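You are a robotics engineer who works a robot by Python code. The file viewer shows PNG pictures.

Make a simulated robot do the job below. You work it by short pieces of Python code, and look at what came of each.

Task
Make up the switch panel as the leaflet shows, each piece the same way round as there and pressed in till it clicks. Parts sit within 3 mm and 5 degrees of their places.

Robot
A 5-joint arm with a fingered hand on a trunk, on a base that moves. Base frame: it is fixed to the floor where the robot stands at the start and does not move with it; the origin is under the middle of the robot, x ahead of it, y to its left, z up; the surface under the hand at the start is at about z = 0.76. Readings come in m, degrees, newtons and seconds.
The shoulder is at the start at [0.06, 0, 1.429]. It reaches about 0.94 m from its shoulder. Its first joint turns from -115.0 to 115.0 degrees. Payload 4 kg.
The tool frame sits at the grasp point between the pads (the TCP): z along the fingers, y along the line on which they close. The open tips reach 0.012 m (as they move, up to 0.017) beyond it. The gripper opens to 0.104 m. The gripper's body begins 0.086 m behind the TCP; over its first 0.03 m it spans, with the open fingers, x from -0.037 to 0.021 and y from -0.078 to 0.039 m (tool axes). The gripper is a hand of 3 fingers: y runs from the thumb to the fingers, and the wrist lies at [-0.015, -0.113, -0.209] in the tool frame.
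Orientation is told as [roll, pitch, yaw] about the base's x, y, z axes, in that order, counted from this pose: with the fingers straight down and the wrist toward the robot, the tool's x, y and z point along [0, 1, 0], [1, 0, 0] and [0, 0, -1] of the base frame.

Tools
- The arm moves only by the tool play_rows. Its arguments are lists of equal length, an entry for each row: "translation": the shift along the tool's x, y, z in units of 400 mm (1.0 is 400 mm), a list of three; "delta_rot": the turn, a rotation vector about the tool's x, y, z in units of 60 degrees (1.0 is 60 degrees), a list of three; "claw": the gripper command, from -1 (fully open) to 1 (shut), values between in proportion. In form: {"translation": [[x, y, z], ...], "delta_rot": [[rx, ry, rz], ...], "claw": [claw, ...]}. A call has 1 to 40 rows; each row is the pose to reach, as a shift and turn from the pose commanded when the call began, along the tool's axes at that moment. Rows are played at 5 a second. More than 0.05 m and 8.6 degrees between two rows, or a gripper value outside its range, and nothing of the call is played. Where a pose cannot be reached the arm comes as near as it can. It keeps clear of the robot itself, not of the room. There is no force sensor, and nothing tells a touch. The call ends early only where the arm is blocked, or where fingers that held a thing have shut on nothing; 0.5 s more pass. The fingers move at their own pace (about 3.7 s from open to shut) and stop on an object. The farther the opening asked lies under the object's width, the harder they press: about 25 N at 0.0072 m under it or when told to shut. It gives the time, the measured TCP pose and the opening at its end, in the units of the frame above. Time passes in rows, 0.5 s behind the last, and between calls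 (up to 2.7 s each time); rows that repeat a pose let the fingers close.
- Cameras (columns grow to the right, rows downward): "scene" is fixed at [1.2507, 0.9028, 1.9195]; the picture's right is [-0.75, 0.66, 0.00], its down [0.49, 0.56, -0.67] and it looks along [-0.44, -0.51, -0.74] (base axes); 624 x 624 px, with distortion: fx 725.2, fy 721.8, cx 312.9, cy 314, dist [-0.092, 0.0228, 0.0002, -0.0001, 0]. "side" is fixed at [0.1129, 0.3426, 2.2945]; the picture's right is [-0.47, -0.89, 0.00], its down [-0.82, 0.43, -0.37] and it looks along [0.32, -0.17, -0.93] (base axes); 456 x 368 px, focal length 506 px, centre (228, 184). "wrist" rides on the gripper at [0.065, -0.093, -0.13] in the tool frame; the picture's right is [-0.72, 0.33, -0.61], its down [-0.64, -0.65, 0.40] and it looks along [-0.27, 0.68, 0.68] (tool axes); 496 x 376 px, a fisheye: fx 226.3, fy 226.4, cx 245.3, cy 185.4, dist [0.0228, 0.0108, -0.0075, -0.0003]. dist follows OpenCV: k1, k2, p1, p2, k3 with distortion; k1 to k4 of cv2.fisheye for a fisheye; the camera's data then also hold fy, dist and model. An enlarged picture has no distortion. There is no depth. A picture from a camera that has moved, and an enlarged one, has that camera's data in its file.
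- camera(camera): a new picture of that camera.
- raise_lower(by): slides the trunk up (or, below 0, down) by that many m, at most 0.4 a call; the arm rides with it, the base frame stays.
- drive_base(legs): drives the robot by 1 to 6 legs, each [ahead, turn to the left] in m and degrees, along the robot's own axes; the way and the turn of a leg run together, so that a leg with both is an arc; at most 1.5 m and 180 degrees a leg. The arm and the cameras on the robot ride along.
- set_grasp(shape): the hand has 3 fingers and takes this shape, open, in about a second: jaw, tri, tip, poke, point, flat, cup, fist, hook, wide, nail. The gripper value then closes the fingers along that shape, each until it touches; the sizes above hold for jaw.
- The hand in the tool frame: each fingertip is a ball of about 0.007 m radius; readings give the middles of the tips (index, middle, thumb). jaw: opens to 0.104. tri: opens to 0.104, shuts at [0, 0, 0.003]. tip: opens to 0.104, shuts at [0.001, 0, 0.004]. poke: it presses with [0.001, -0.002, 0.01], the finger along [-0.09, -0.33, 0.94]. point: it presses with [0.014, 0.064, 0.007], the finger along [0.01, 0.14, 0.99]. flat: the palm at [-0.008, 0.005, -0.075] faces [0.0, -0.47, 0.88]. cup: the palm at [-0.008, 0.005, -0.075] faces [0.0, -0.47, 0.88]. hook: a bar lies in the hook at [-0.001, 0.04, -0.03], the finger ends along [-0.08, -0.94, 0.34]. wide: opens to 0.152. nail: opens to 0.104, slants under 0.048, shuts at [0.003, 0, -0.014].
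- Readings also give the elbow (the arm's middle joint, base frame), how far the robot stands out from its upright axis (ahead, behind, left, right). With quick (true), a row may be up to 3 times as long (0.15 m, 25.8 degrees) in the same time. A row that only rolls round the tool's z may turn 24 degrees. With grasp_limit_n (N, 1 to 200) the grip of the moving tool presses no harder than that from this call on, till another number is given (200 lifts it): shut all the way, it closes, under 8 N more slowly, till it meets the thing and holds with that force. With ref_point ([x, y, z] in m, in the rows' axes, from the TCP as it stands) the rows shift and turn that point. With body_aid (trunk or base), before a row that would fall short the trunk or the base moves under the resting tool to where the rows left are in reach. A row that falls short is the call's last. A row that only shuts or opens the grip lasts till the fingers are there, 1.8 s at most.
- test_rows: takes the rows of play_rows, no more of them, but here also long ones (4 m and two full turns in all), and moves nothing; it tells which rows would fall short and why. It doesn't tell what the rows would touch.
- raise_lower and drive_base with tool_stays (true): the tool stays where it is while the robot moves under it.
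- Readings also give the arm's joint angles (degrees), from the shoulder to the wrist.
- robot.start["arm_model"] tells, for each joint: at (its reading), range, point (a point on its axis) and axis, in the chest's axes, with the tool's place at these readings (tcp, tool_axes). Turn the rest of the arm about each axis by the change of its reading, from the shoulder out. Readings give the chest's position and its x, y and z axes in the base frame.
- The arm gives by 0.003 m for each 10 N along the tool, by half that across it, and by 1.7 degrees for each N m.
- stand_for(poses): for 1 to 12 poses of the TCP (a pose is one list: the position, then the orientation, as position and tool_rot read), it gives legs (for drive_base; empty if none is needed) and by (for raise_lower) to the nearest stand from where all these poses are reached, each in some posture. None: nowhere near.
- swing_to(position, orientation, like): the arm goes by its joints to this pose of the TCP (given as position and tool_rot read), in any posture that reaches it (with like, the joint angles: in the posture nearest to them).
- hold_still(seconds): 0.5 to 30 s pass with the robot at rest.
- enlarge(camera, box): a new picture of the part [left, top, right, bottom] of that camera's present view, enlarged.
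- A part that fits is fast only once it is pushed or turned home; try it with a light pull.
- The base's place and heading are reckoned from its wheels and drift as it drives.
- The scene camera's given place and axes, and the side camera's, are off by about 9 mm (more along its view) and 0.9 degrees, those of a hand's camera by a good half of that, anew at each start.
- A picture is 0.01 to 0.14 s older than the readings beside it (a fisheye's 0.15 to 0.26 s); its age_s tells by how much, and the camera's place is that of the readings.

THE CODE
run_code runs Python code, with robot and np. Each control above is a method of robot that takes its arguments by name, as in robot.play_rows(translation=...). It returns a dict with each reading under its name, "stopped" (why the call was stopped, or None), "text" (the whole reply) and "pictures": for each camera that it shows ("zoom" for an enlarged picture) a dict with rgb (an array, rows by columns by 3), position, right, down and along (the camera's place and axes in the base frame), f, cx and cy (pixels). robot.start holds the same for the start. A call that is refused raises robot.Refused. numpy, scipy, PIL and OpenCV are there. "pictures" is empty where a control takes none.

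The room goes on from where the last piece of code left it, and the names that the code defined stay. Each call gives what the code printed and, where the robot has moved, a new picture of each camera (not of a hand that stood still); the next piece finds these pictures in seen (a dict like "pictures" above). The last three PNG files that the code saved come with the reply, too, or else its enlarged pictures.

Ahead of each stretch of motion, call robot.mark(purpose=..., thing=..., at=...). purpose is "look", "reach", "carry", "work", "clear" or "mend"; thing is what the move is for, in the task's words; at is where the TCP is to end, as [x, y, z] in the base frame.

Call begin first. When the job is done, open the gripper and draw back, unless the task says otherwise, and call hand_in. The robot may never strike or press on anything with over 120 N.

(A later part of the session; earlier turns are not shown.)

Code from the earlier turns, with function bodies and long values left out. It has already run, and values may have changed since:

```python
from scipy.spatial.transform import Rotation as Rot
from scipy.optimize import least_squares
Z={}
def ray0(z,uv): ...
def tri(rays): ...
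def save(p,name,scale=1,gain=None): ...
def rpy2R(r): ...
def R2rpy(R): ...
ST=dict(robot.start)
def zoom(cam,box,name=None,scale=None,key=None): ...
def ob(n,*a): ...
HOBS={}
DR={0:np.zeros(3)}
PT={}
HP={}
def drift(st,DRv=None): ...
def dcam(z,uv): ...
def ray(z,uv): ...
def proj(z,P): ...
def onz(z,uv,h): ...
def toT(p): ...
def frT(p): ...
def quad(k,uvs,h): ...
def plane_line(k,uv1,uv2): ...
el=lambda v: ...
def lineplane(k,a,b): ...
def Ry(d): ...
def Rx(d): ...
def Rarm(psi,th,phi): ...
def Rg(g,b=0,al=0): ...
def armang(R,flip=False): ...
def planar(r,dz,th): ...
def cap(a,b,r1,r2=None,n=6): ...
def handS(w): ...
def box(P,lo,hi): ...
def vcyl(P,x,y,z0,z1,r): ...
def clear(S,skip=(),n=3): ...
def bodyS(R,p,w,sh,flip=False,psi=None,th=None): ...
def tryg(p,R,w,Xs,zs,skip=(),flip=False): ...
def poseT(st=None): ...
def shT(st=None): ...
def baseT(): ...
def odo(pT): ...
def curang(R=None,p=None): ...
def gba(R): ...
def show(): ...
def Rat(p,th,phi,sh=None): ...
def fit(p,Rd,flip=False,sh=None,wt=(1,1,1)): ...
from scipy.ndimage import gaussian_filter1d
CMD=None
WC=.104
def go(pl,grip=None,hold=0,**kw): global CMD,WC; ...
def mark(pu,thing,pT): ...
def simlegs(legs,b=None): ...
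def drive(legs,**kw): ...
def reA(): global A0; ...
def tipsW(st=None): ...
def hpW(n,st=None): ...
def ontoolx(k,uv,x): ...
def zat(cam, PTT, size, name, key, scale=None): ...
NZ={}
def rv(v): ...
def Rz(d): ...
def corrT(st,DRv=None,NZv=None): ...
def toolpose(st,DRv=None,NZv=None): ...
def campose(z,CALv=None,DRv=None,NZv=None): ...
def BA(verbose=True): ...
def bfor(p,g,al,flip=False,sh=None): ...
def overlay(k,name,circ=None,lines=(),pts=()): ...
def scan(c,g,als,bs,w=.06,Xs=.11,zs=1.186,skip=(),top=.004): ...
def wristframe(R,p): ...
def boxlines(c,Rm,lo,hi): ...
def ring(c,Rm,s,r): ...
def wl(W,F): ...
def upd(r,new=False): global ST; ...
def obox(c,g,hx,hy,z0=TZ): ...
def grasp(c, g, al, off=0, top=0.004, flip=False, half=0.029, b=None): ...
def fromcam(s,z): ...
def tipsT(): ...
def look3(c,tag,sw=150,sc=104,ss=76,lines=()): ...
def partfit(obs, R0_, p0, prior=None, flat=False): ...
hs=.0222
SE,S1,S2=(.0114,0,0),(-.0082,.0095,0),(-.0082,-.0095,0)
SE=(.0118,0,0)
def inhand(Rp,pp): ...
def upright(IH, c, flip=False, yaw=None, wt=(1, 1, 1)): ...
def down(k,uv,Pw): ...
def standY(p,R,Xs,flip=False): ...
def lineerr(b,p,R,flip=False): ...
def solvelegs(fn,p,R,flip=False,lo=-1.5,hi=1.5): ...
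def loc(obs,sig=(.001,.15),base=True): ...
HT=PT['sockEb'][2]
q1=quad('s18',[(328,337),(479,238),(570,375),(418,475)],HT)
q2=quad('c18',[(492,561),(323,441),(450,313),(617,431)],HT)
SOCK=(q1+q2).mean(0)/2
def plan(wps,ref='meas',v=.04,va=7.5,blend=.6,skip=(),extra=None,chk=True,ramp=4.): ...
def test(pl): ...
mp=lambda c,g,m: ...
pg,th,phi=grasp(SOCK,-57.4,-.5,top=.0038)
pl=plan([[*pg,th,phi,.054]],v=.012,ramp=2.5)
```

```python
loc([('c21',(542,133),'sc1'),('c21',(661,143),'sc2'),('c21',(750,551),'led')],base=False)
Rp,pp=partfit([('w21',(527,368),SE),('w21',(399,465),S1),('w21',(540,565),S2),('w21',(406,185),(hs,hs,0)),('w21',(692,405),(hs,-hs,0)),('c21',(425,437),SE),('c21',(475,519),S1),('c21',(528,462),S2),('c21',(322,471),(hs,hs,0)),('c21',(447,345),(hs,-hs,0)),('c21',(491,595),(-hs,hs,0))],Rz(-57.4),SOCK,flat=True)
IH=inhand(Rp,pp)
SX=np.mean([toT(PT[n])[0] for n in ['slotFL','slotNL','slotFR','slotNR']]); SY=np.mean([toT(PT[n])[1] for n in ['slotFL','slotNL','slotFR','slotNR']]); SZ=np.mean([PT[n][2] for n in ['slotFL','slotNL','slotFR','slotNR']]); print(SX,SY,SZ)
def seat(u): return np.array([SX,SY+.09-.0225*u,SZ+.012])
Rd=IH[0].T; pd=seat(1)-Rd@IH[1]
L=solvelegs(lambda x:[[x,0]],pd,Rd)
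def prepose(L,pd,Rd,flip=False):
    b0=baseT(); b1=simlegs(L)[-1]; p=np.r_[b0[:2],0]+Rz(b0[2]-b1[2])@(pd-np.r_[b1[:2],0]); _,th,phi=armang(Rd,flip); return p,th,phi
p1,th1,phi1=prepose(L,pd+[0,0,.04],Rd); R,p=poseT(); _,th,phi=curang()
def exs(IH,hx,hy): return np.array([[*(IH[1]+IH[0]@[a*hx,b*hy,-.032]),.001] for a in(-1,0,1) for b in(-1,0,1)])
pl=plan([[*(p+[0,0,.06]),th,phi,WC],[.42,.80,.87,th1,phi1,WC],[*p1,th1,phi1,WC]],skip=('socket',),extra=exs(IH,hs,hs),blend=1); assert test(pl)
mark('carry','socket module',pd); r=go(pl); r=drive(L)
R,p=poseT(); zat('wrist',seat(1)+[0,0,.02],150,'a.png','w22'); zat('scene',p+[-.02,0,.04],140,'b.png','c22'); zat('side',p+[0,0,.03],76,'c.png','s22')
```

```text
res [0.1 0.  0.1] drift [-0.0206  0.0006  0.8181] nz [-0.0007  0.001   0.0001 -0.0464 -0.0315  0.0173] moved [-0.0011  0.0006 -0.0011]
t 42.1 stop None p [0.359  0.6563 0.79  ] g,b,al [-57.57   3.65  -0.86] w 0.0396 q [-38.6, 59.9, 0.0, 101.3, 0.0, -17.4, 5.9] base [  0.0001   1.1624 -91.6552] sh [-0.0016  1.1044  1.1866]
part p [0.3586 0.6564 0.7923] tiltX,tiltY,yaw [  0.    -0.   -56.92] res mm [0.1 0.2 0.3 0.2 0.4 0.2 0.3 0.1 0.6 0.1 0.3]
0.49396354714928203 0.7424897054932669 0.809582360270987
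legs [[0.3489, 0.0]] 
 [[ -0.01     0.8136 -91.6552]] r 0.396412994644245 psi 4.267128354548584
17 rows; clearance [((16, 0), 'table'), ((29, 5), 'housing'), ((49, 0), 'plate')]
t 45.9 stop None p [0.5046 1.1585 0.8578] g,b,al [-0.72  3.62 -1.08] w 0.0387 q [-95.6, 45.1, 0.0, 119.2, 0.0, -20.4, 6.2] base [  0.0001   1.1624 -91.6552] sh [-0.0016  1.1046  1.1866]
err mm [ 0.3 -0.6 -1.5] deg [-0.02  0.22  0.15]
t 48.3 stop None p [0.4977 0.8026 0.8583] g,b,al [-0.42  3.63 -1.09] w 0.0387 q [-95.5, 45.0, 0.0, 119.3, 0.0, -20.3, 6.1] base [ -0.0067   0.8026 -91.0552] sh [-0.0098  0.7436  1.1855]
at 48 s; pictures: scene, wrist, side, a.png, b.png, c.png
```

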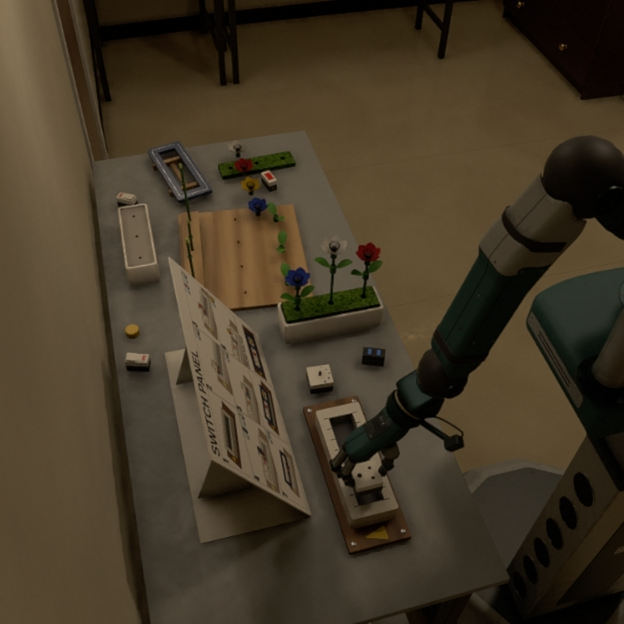

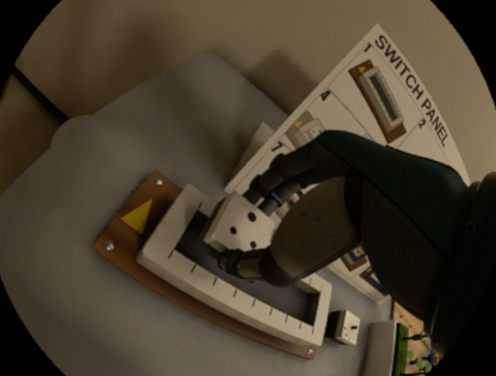

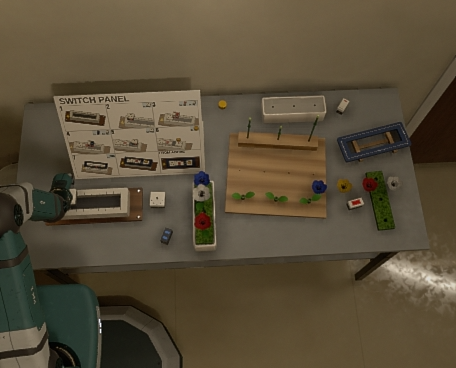

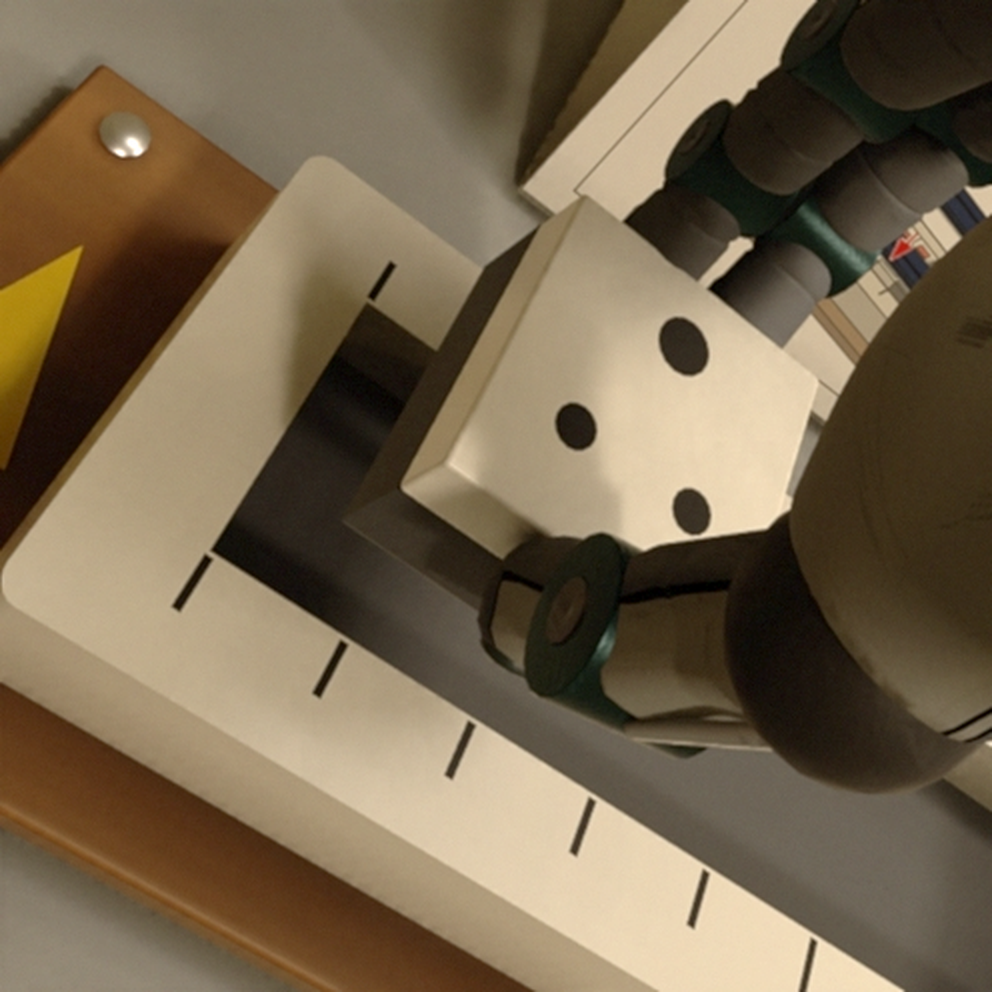

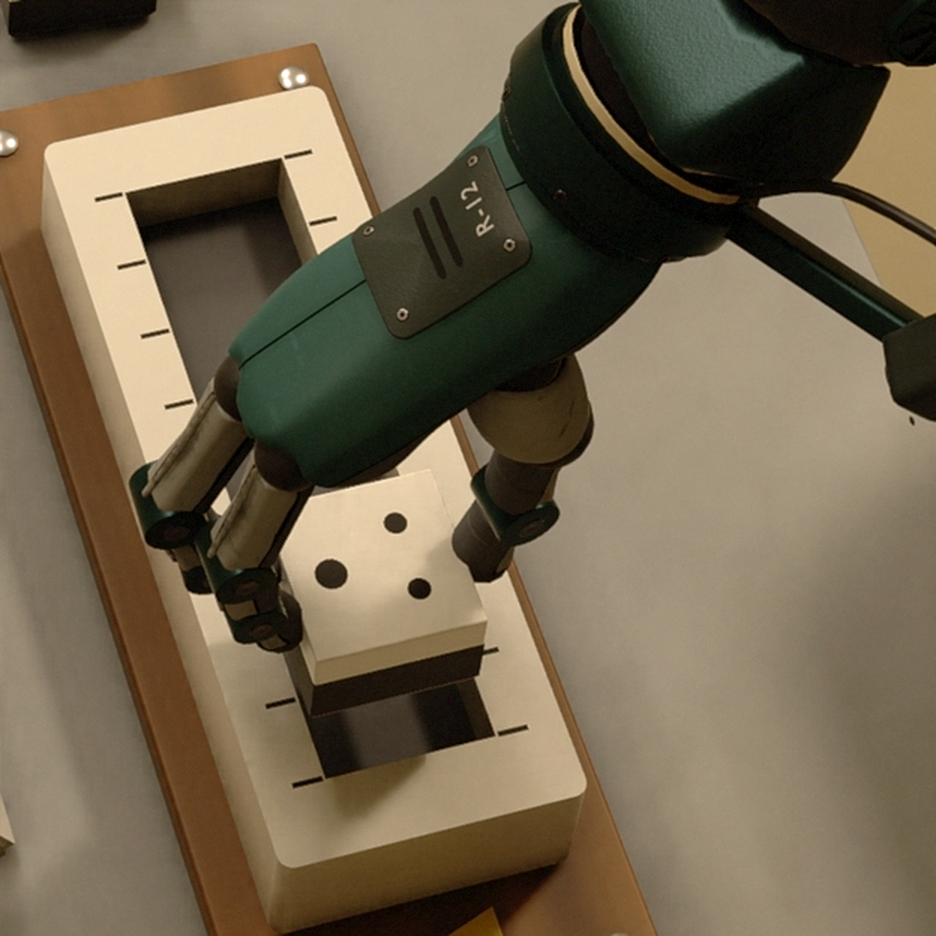

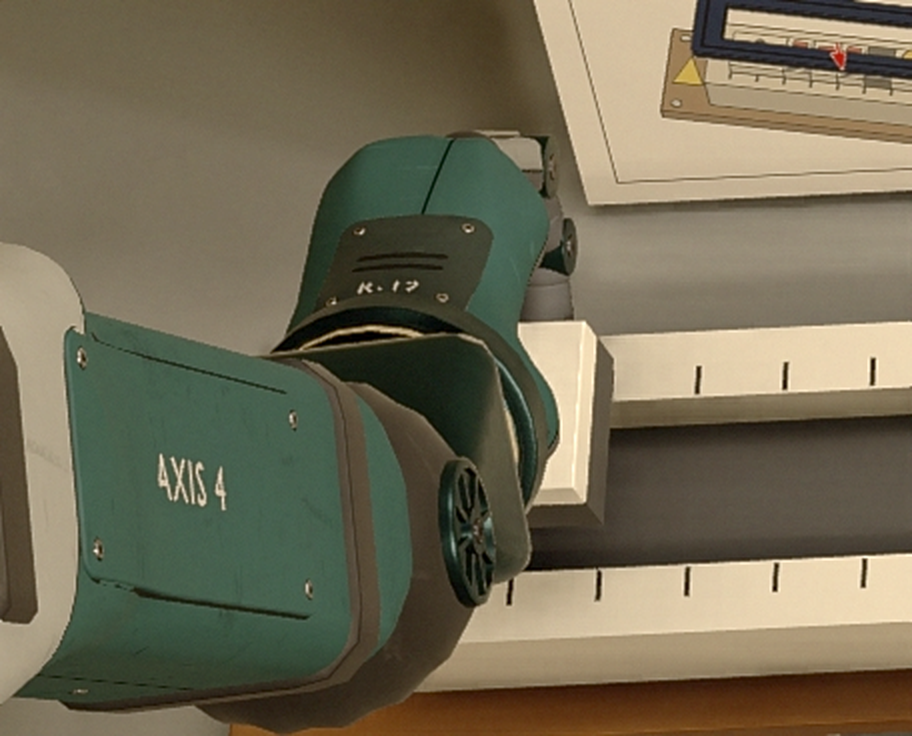

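```python
print([toT(onz('s22',uv,SZ))-[SX,SY,SZ] for uv in [(598,585),(687,581),(776,577),(698,379),(786,376)]],[toT(onz('c22',uv,SZ))-[SX,SY,SZ] for uv in [(307,782),(513,730),(109,197),(298,154)]])
def tick(k,s): return np.array([SX+(.0275 if s=='F' else -.0275),SY+.09-.0225*k,SZ+.0002])
loc([('c22',(403,315),'sc1'),('c22',(510,245),'sc2'),('c22',(368,231),'sc3'),('c22',(472,161),'sc4'),('c22',(912,421),'led'),('s22',(360,231),'sc1'),('s22',(468,228),'sc3'),('s22',(443,297),'sc4'),
 ('w22',(382,281),tick(0,'F')),('w22',(192,583),tick(0,'N')),('w22',(330,669),tick(1,'N')),('w22',(460,750),tick(2,'N')),('w22',(583,827),tick(3,'N')),('w22',(698,899),tick(4,'N'))])
R,p=poseT(); print('pred',p+R@IH[1])
Rp,pp=partfit([('w22',(684,346),SE),('w22',(576,427),S1),('w22',(692,511),S2),('w22',(583,195),(hs,hs,0)),('w22',(820,380),(hs,-hs,0)),('w22',(447,464),(-hs,hs,0)),('w22',(401,486),(-hs,hs,-.012)),
 ('c22',(331,574),SE),('c22',(419,589),S1),('c22',(395,523),S2),('c22',(317,661),(hs,hs,0)),('c22',(486,620),(-hs,hs,0)),('c22',(430,470),(-hs,-hs,0)),('s22',(584,320),(hs,-hs,0)),('s22',(574,490),(-hs,-hs,0))],R@IH[0],p+R@IH[1])
IH=inhand(Rp,pp); pd,th,phi=upright(IH,seat(1),yaw=0); print(pd,seat(1))
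def modlines(Rp,pp,hx,hy): return boxlines(pp,Rp,[-hx,-hy,-.012],[hx,hy,0])+boxlines(pp,Rp,[-hx,-hy,-.032],[hx,hy,-.012])
overlay('w22','a.png',lines=modlines(Rp,pp,hs,hs)); overlay('s22','b.png',lines=modlines(Rp,pp,hs,hs))
```

```text
[array([-0.0272,  0.0451,  0.    ]), array([-0.0273,  0.0225,  0.    ]), array([-0.0274, -0.0001,  0.    ]), array([0.0278, 0.0225, 0.    ]), array([ 0.0275, -0.0002,  0.    ])] [array([ 0.0275,  0.0899, -0.    ]), array([-0.0276,  0.0899, -0.    ]), array([ 0.0274, -0.0899, -0.    ]), array([-0.0275, -0.0901, -0.    ])]
res [0.6 0.4 0.6 0.2 0.4 0.4 0.3 0.7 0.4 0.3 0.2 0.2 0.2 0.3] drift [-0.0155 -0.0007  0.7562] nz [ 0.      0.     -0.0005 -0.2867  0.1152 -0.0003] moved [ 0.      0.0005 -0.0005]
t 48.3 stop None p [0.4977 0.8031 0.8578] g,b,al [-0.49  3.32 -1.07] w 0.0387 q [-95.5, 45.0, 0.0, 119.3, 0.0, -20.3, 6.1] base [ -0.0067   0.8037 -91.1172] sh [-0.0099  0.7447  1.1855]
pred [0.4974 0.8028 0.8602]
part p [0.4977 0.8025 0.8591] tiltX,tiltY,yaw [ 0.47 -0.64 -0.14] res mm [0.4 0.6 0.6 0.6 0.2 0.9 0.9 0.7 0.6 0.6 0.3 0.4 1.  0.4 0.5]
psi 5.3 th 35.4 phi 6.4 part tiltX,tiltY,yaw [0.84 0.08 0.55]
[0.494  0.8105 0.8203] [0.494  0.81   0.8216]
at 48 s; pictures: a.png, b.png
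```

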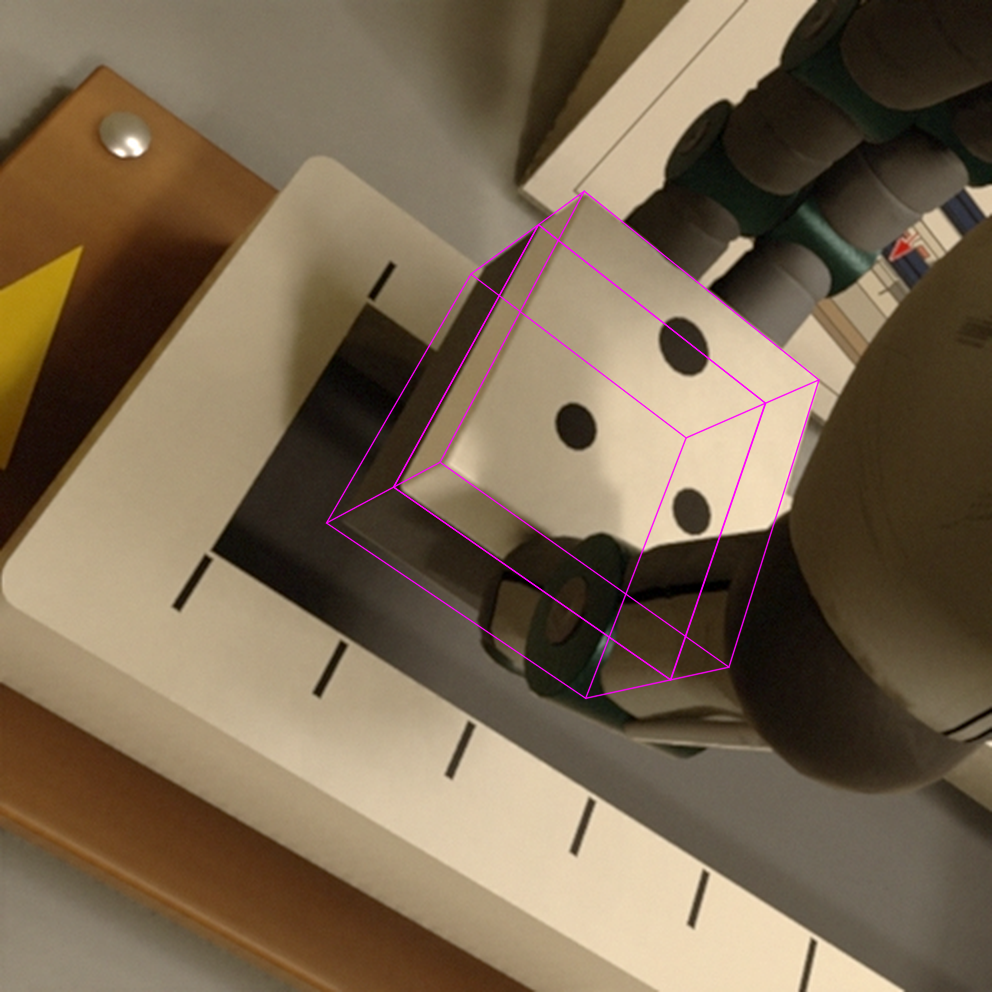

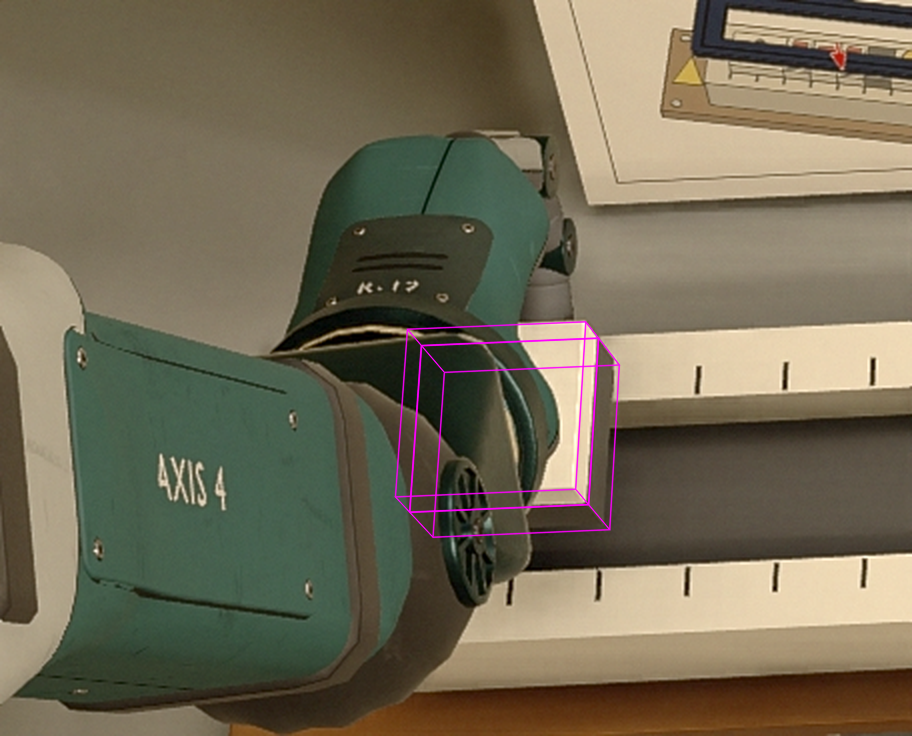

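```python
hs=.022
pl=plan([[*(pd+[0,-.0004,.0215]),th,phi,WC]],v=.012,ramp=2.5,chk=False); r=go(pl)
R,p=poseT(); look3(seat(1)+[0,0,.015],'23',130,104,76,lines=boxlines(seat(1)+[0,0,.0215],np.eye(3),[-hs,-hs,-.012],[hs,hs,0])[1:2])
```

```text
t 49.3 stop None p [0.4938 0.8101 0.8426] g,b,al [ 0.09  3.51 -1.68] w 0.0387 q [-96.3, 47.2, 0.0, 118.6, 0.0, -21.3, 6.4] base [ -0.0066   0.8038 -91.1172] sh [-0.0088  0.745   1.1867]
err mm [-0.1 -0.   0.7] deg [-0.18 -0.11 -0.08]
at 49 s; pictures: scene, wrist, side, a.png, b.png, c.png
```

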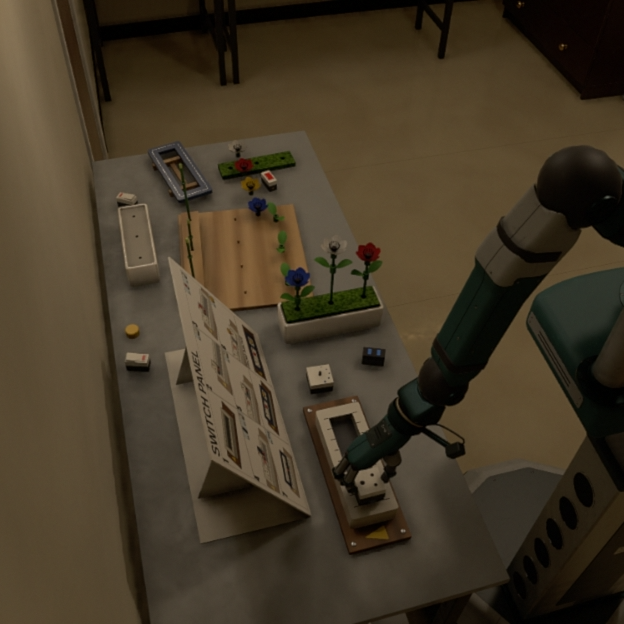

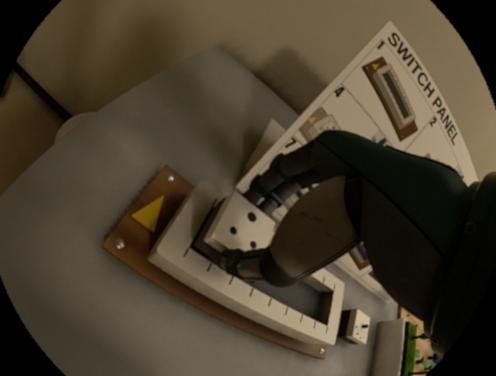

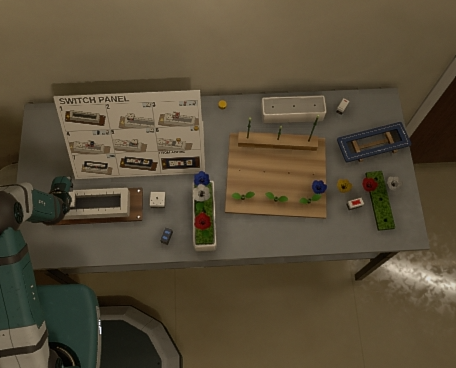

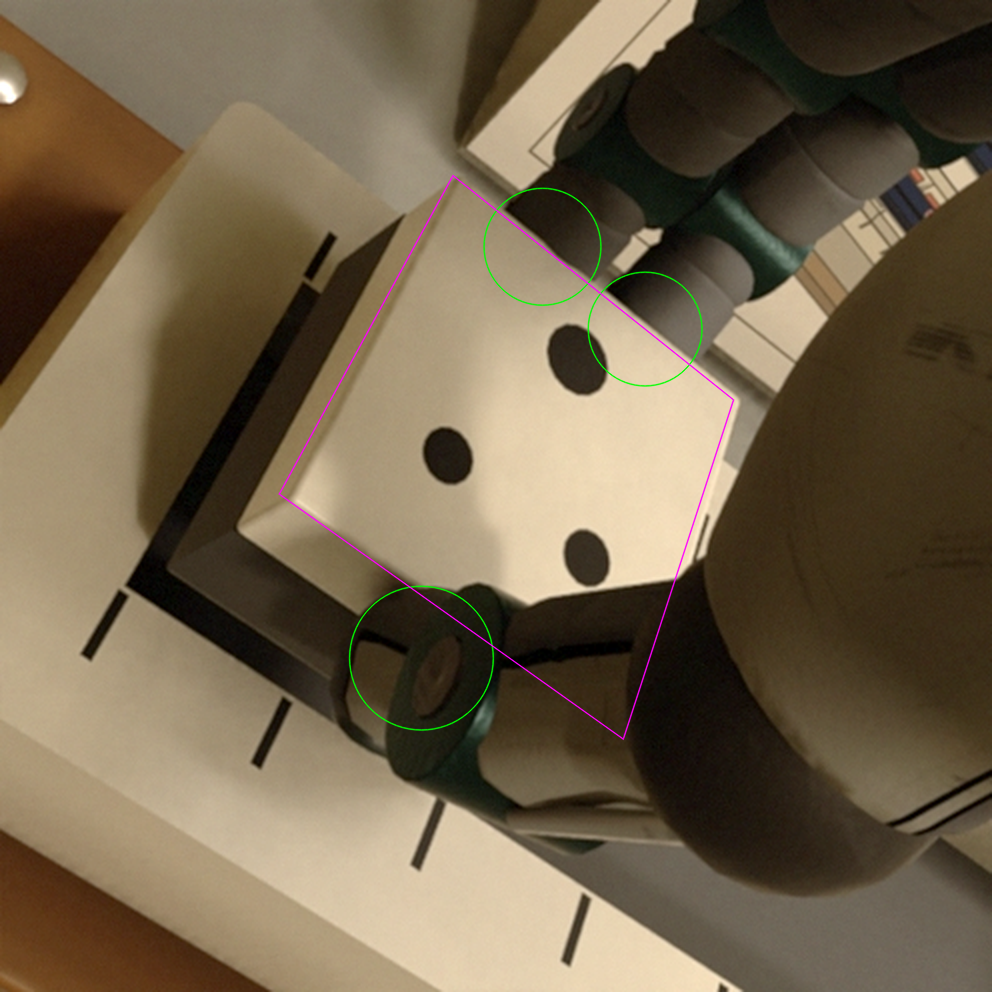

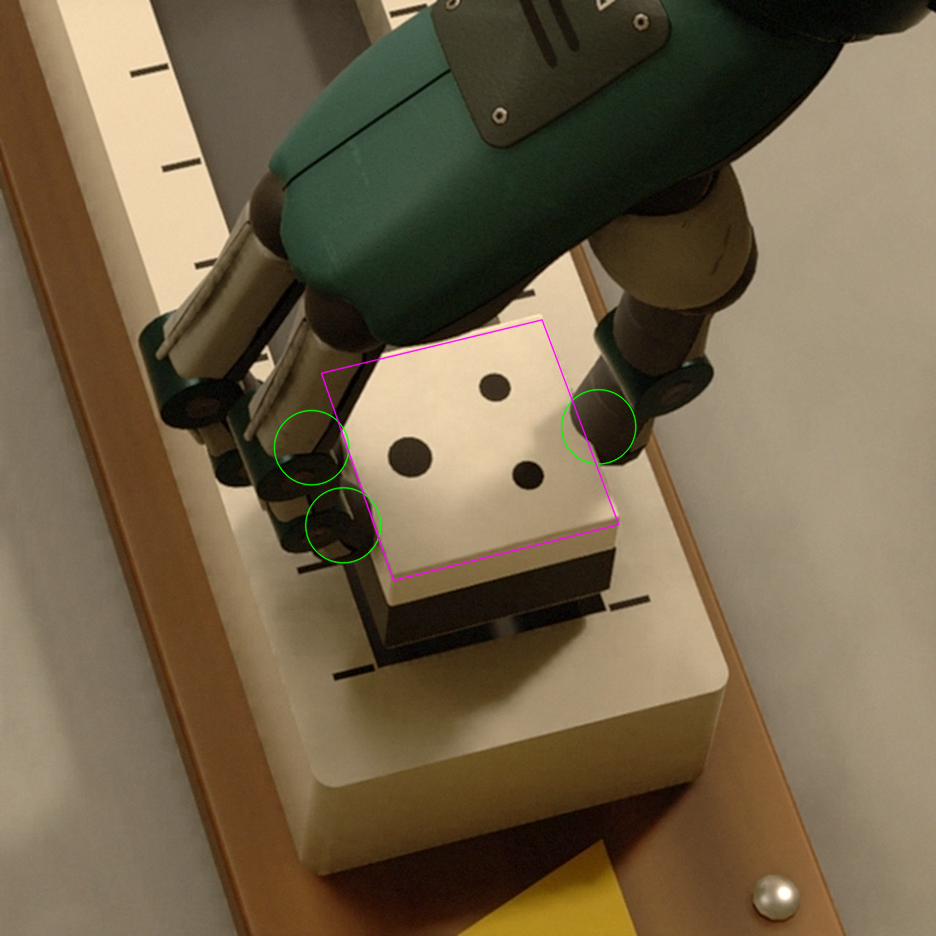

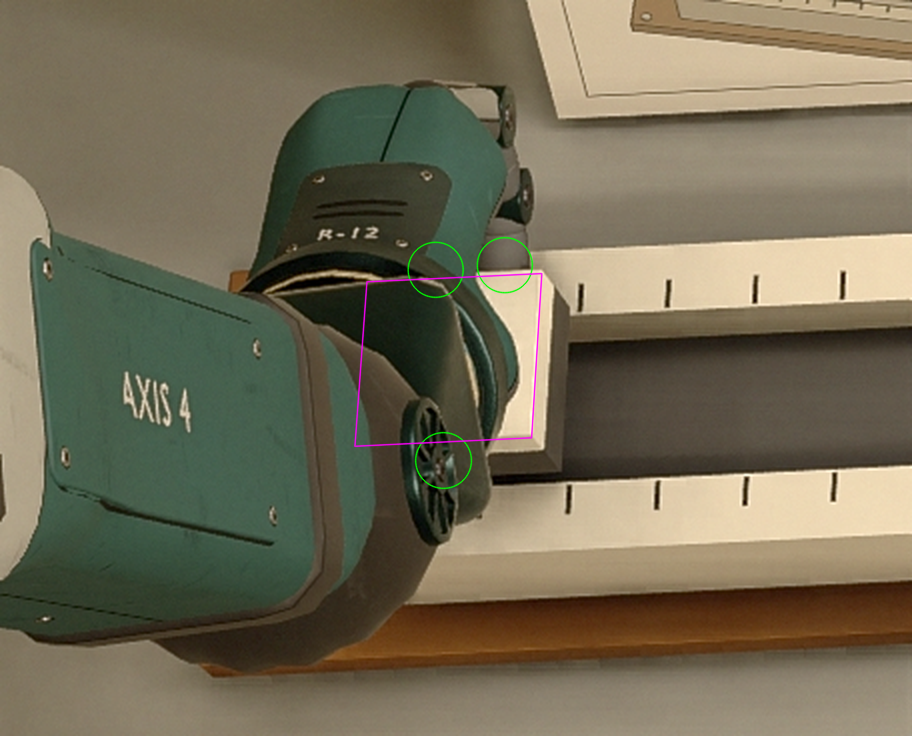

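```python
def rel(ds,v=.006,ramp=2.5,blend=0,w=None):
    _,th,phi=curang(*CMD); return plan([[*(CMD[1]+np.array(d[:3])),th,phi,d[3] if len(d)>3 else WC] for d in ds],ref='cmd',v=v,ramp=ramp,blend=blend,chk=False)
mark('work','socket module',pd)
r=go(rel([[0,.0005,-.003],[0,.0006,-.027]]),hold=1); print(ST['fingertips'],pd)
look3(seat(1),'24',130,104,76,lines=boxlines(seat(1),np.eye(3),[-hs,-hs,-.012],[hs,hs,0])[1:2])
```

```text
t 51.2 stop None p [0.495  0.8097 0.8222] g,b,al [ 0.17  3.41 -1.16] w 0.039 q [-96.3, 50.9, 0.0, 117.0, 0.0, -23.9, 6.4] base [ -0.0066   0.8038 -91.1172] sh [-0.0104  0.7435  1.1868]
err mm [ 1.  -1.1  7.4] deg [-0.26 -0.62 -0.07]
[[0.0053, 0.0256, 0.0042], [-0.0108, 0.027, 0.0026], [0.0005, -0.0268, 0.0034]] [0.494  0.8105 0.8203]
at 51 s; pictures: scene, wrist, side, a.png, b.png, c.png
```

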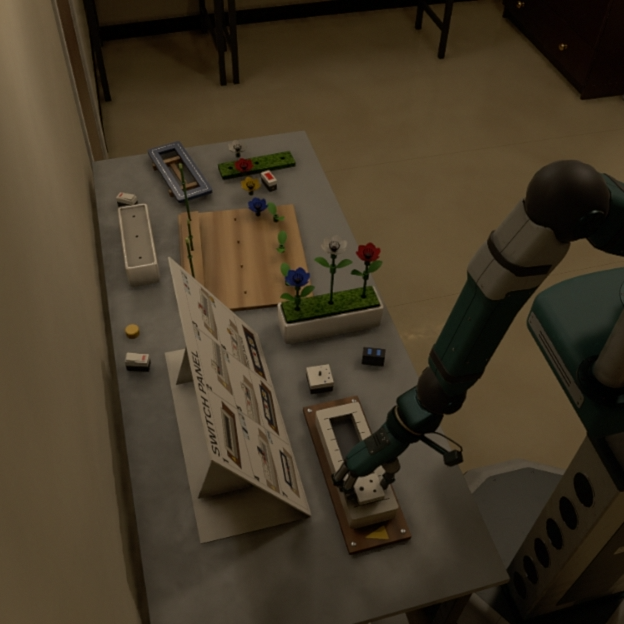

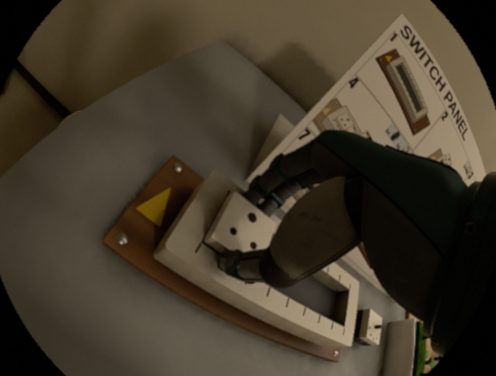

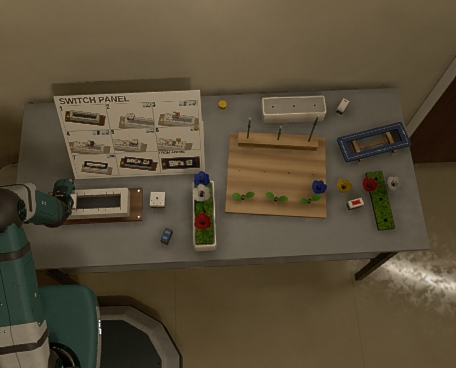

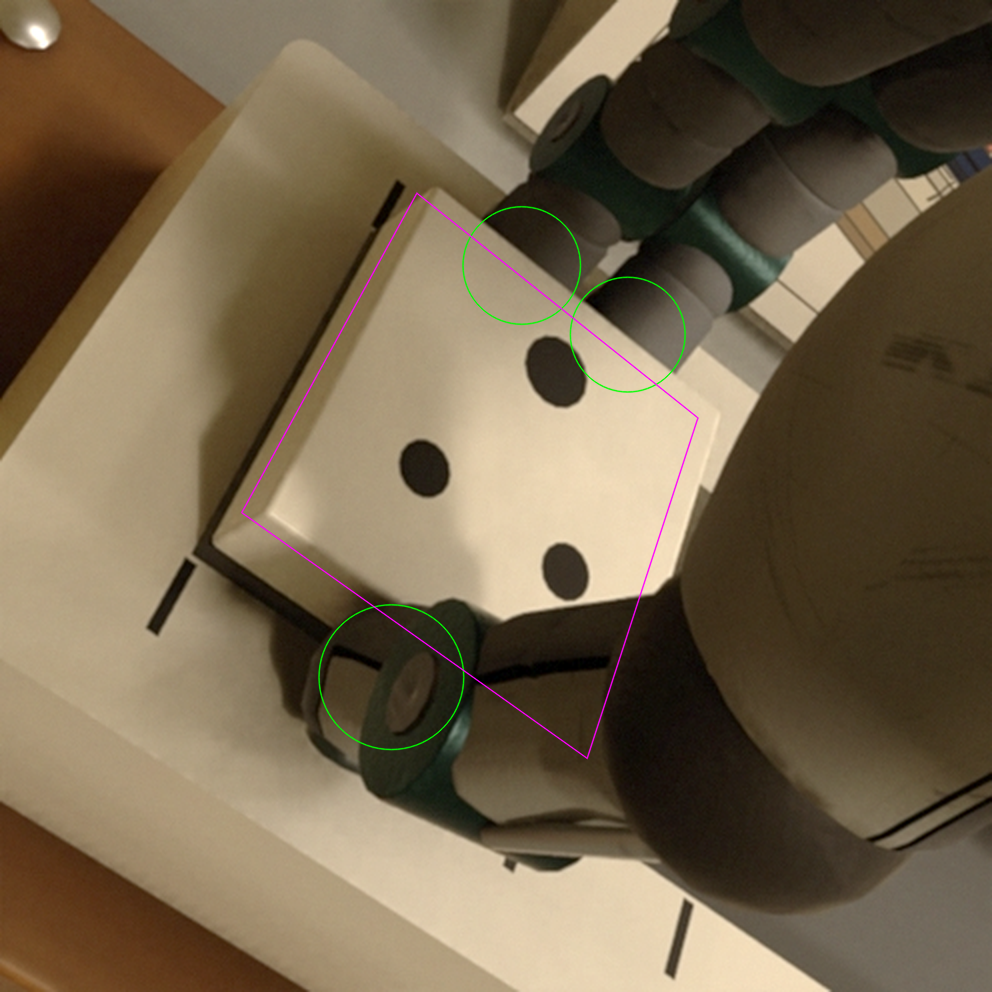

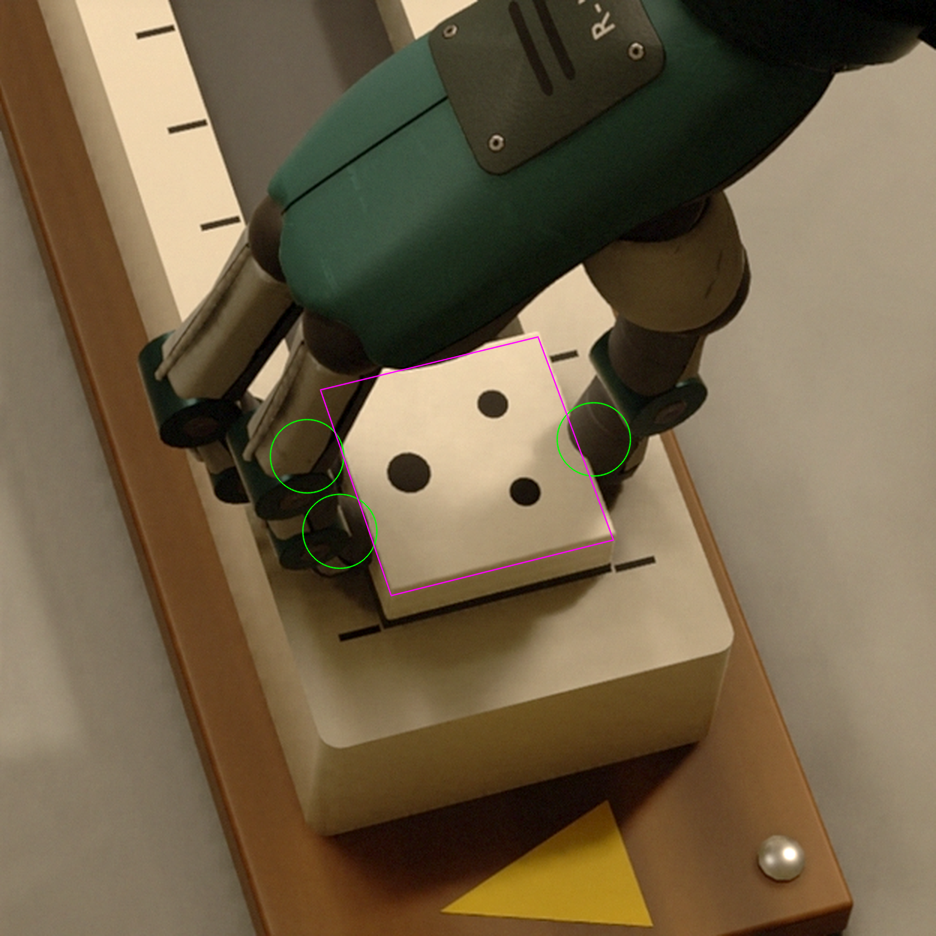

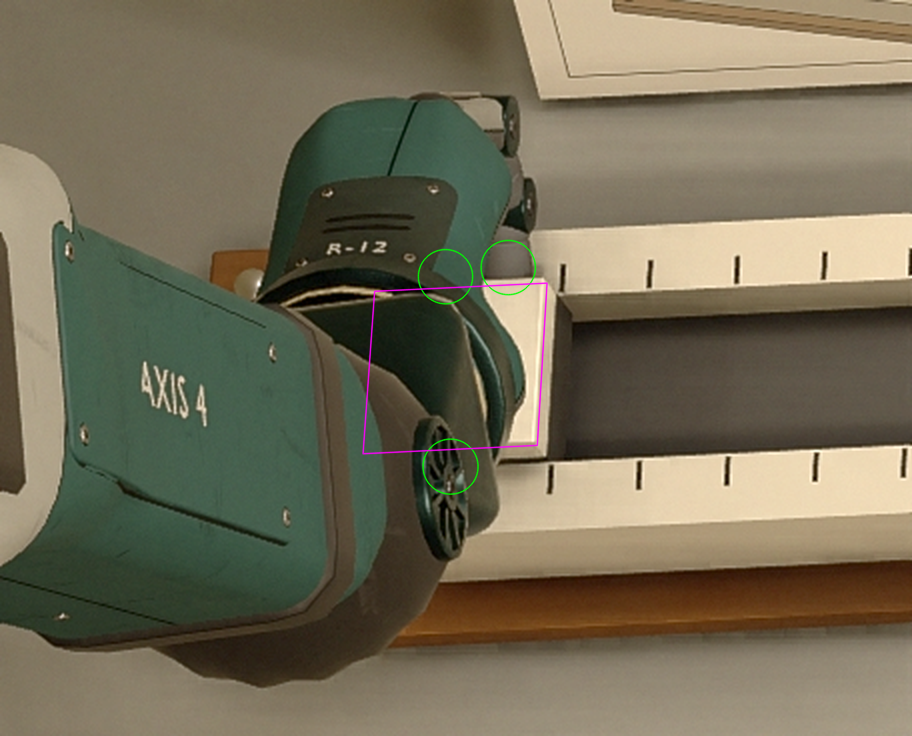

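```python
loc([('c24',(496,143),'sc1'),('c24',(636,51),'sc2'),('c24',(450,31),'sc3'),('s24',(327,193),'sc1'),('s24',(433,189),'sc3'),('s24',(409,258),'sc4'),
 ('w24',(171,597),tick(0,'N')),('w24',(679,939),tick(3,'N'))],base=False,sig=(.002,.3))
R,p=poseT(); print('pred',p+R@IH[1],tipsT())
Rp,pp=partfit([('w24',(556,372),SE),('w24',(425,468),S1),('w24',(565,571),S2),('w24',(436,186),(hs,hs,0)),('w24',(720,410),(hs,-hs,0)),('w24',(268,513),(-hs,hs,0)),('w24',(212,540),(-hs,hs,-.012)),
 ('c24',(409,472),SE),('c24',(525,491),S1),('c24',(492,404),S2),('c24',(392,590),(hs,hs,0)),('c24',(614,535),(-hs,hs,0)),('c24',(540,332),(-hs,-hs,0)),('s24',(545,278),(hs,-hs,0)),('s24',(536,441),(-hs,-hs,0))],R@IH[0],p+R@IH[1]); print(pp-seat(1))
zat('wrist',tipsT()[2]+[0,.005,-.004],70,'a.png','t')
```

```text
res [0.1 0.  0.1 0.1 0.1 0.1 0.1 0.2] drift [-0.0155 -0.0007  0.7562] nz [ 0.0005  0.0015 -0.0005  0.1263 -0.0031 -0.0816] moved [-0.0002  0.0016 -0.    ]
t 51.2 stop None p [0.4948 0.8113 0.8222] g,b,al [ 0.1   3.84 -1.22] w 0.039 q [-96.3, 50.9, 0.0, 117.0, 0.0, -23.9, 6.4] base [ -0.0066   0.8038 -91.1172] sh [-0.0104  0.7435  1.1868]
pred [0.4948 0.8107 0.8234] [[0.5203 0.8169 0.8178]
 [0.5218 0.8007 0.8183]
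 [0.468  0.812  0.8194]]
part p [0.4941 0.8102 0.8242] tiltX,tiltY,yaw [ 0.74 -0.33  0.23] res mm [0.1 0.1 0.2 0.4 0.5 0.1 0.3 0.4 0.3 0.2 0.2 0.4 0.4 0.6 0.5]
[0.0001 0.0002 0.0027]
at 51 s; pictures: a.png
```

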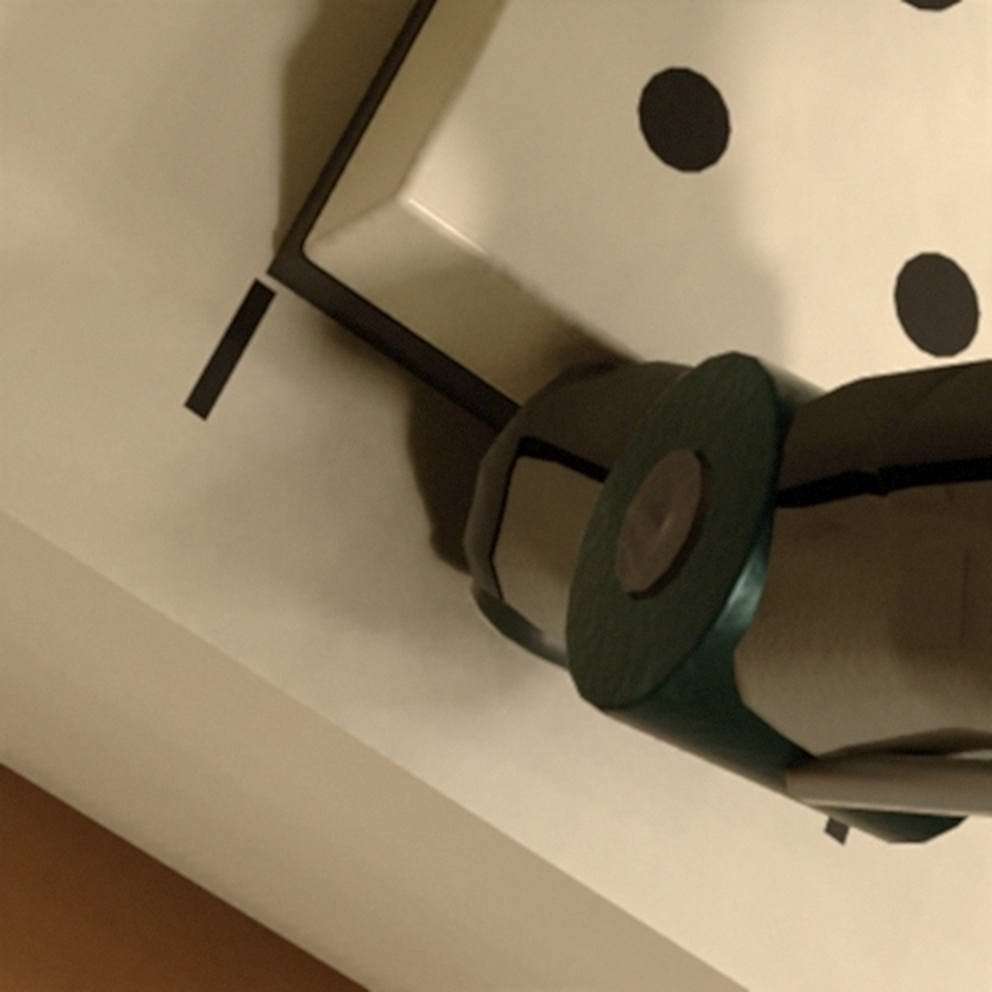

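```python
R,p=poseT(); _,th,phi=curang(*CMD); c=seat(1)
r=go(plan([[*(p+[0,0,.0005]),th,phi,WC]],ref='cmd',v=.012,ramp=1.5,chk=False),grip=.05)
pp0=c+[0,.0015,.0115]
r=go(plan([[*(pp0+[0,0,.008]),th,phi,.05]],ref='cmd',v=.015,ramp=1.5,chk=False),grip=.012); print(ST['fingertips'],tipsT())
r=go(plan([[*(pp0+[0,0,-.009]),th,phi,.012]],ref='cmd',v=.005,ramp=2,chk=False),hold=1); print(ST['fingertips'],tipsT())
look3(seat(1),'25',130,104,0,lines=boxlines(seat(1),np.eye(3),[-hs,-hs,-.012],[hs,hs,0])[1:2])
```

```text
t 52.9 stop None p [0.4937 0.8124 0.822 ] g,b,al [ 0.12  3.98 -1.73] w 0.0497 q [-96.5, 50.5, 0.0, 117.2, 0.0, -23.2, 6.5] base [ -0.0066   0.8038 -91.1172] sh [-0.008   0.7448  1.186 ]
err mm [-1.1  1.1 -0.7] deg [ 0.22 -0.06 -0.2 ]
t 55.3 stop None p [0.4935 0.8127 0.8405] g,b,al [ 0.08  4.04 -1.74] w 0.0133 q [-96.5, 47.5, 0.0, 118.5, 0.0, -21.5, 6.6] base [ -0.0066   0.8038 -91.1172] sh [-0.008   0.7448  1.186 ]
err mm [-0.4  1.2 -0.6] deg [ 0.28 -0.05 -0.16]
[[0.0064, 0.0131, 0.0034], [-0.0105, 0.0133, 0.004], [0.0003, -0.0134, 0.0026]] [[0.5065 0.8193 0.8371]
 [0.5067 0.8025 0.8354]
 [0.4801 0.8132 0.8383]]
t 57.0 stop None p [0.4963 0.8128 0.8305] g,b,al [ 0.23  3.89 -1.16] w 0.0127 q [-96.5, 49.5, 0.0, 117.3, 0.0, -22.8, 6.4] base [ -0.0066   0.8038 -91.1172] sh [-0.01    0.7449  1.1863]
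err mm [2.3 1.3 6.4] deg [ 0.13 -0.63 -0.01]
[[0.0052, 0.0075, 0.0019], [-0.0108, 0.009, 0.0019], [0.001, -0.0052, -0.0006]] [[0.5037 0.8181 0.8288]
 [0.5053 0.8022 0.8277]
 [0.4911 0.8137 0.8312]]
at 57 s; pictures: scene, wrist, side, a.png, b.png
```

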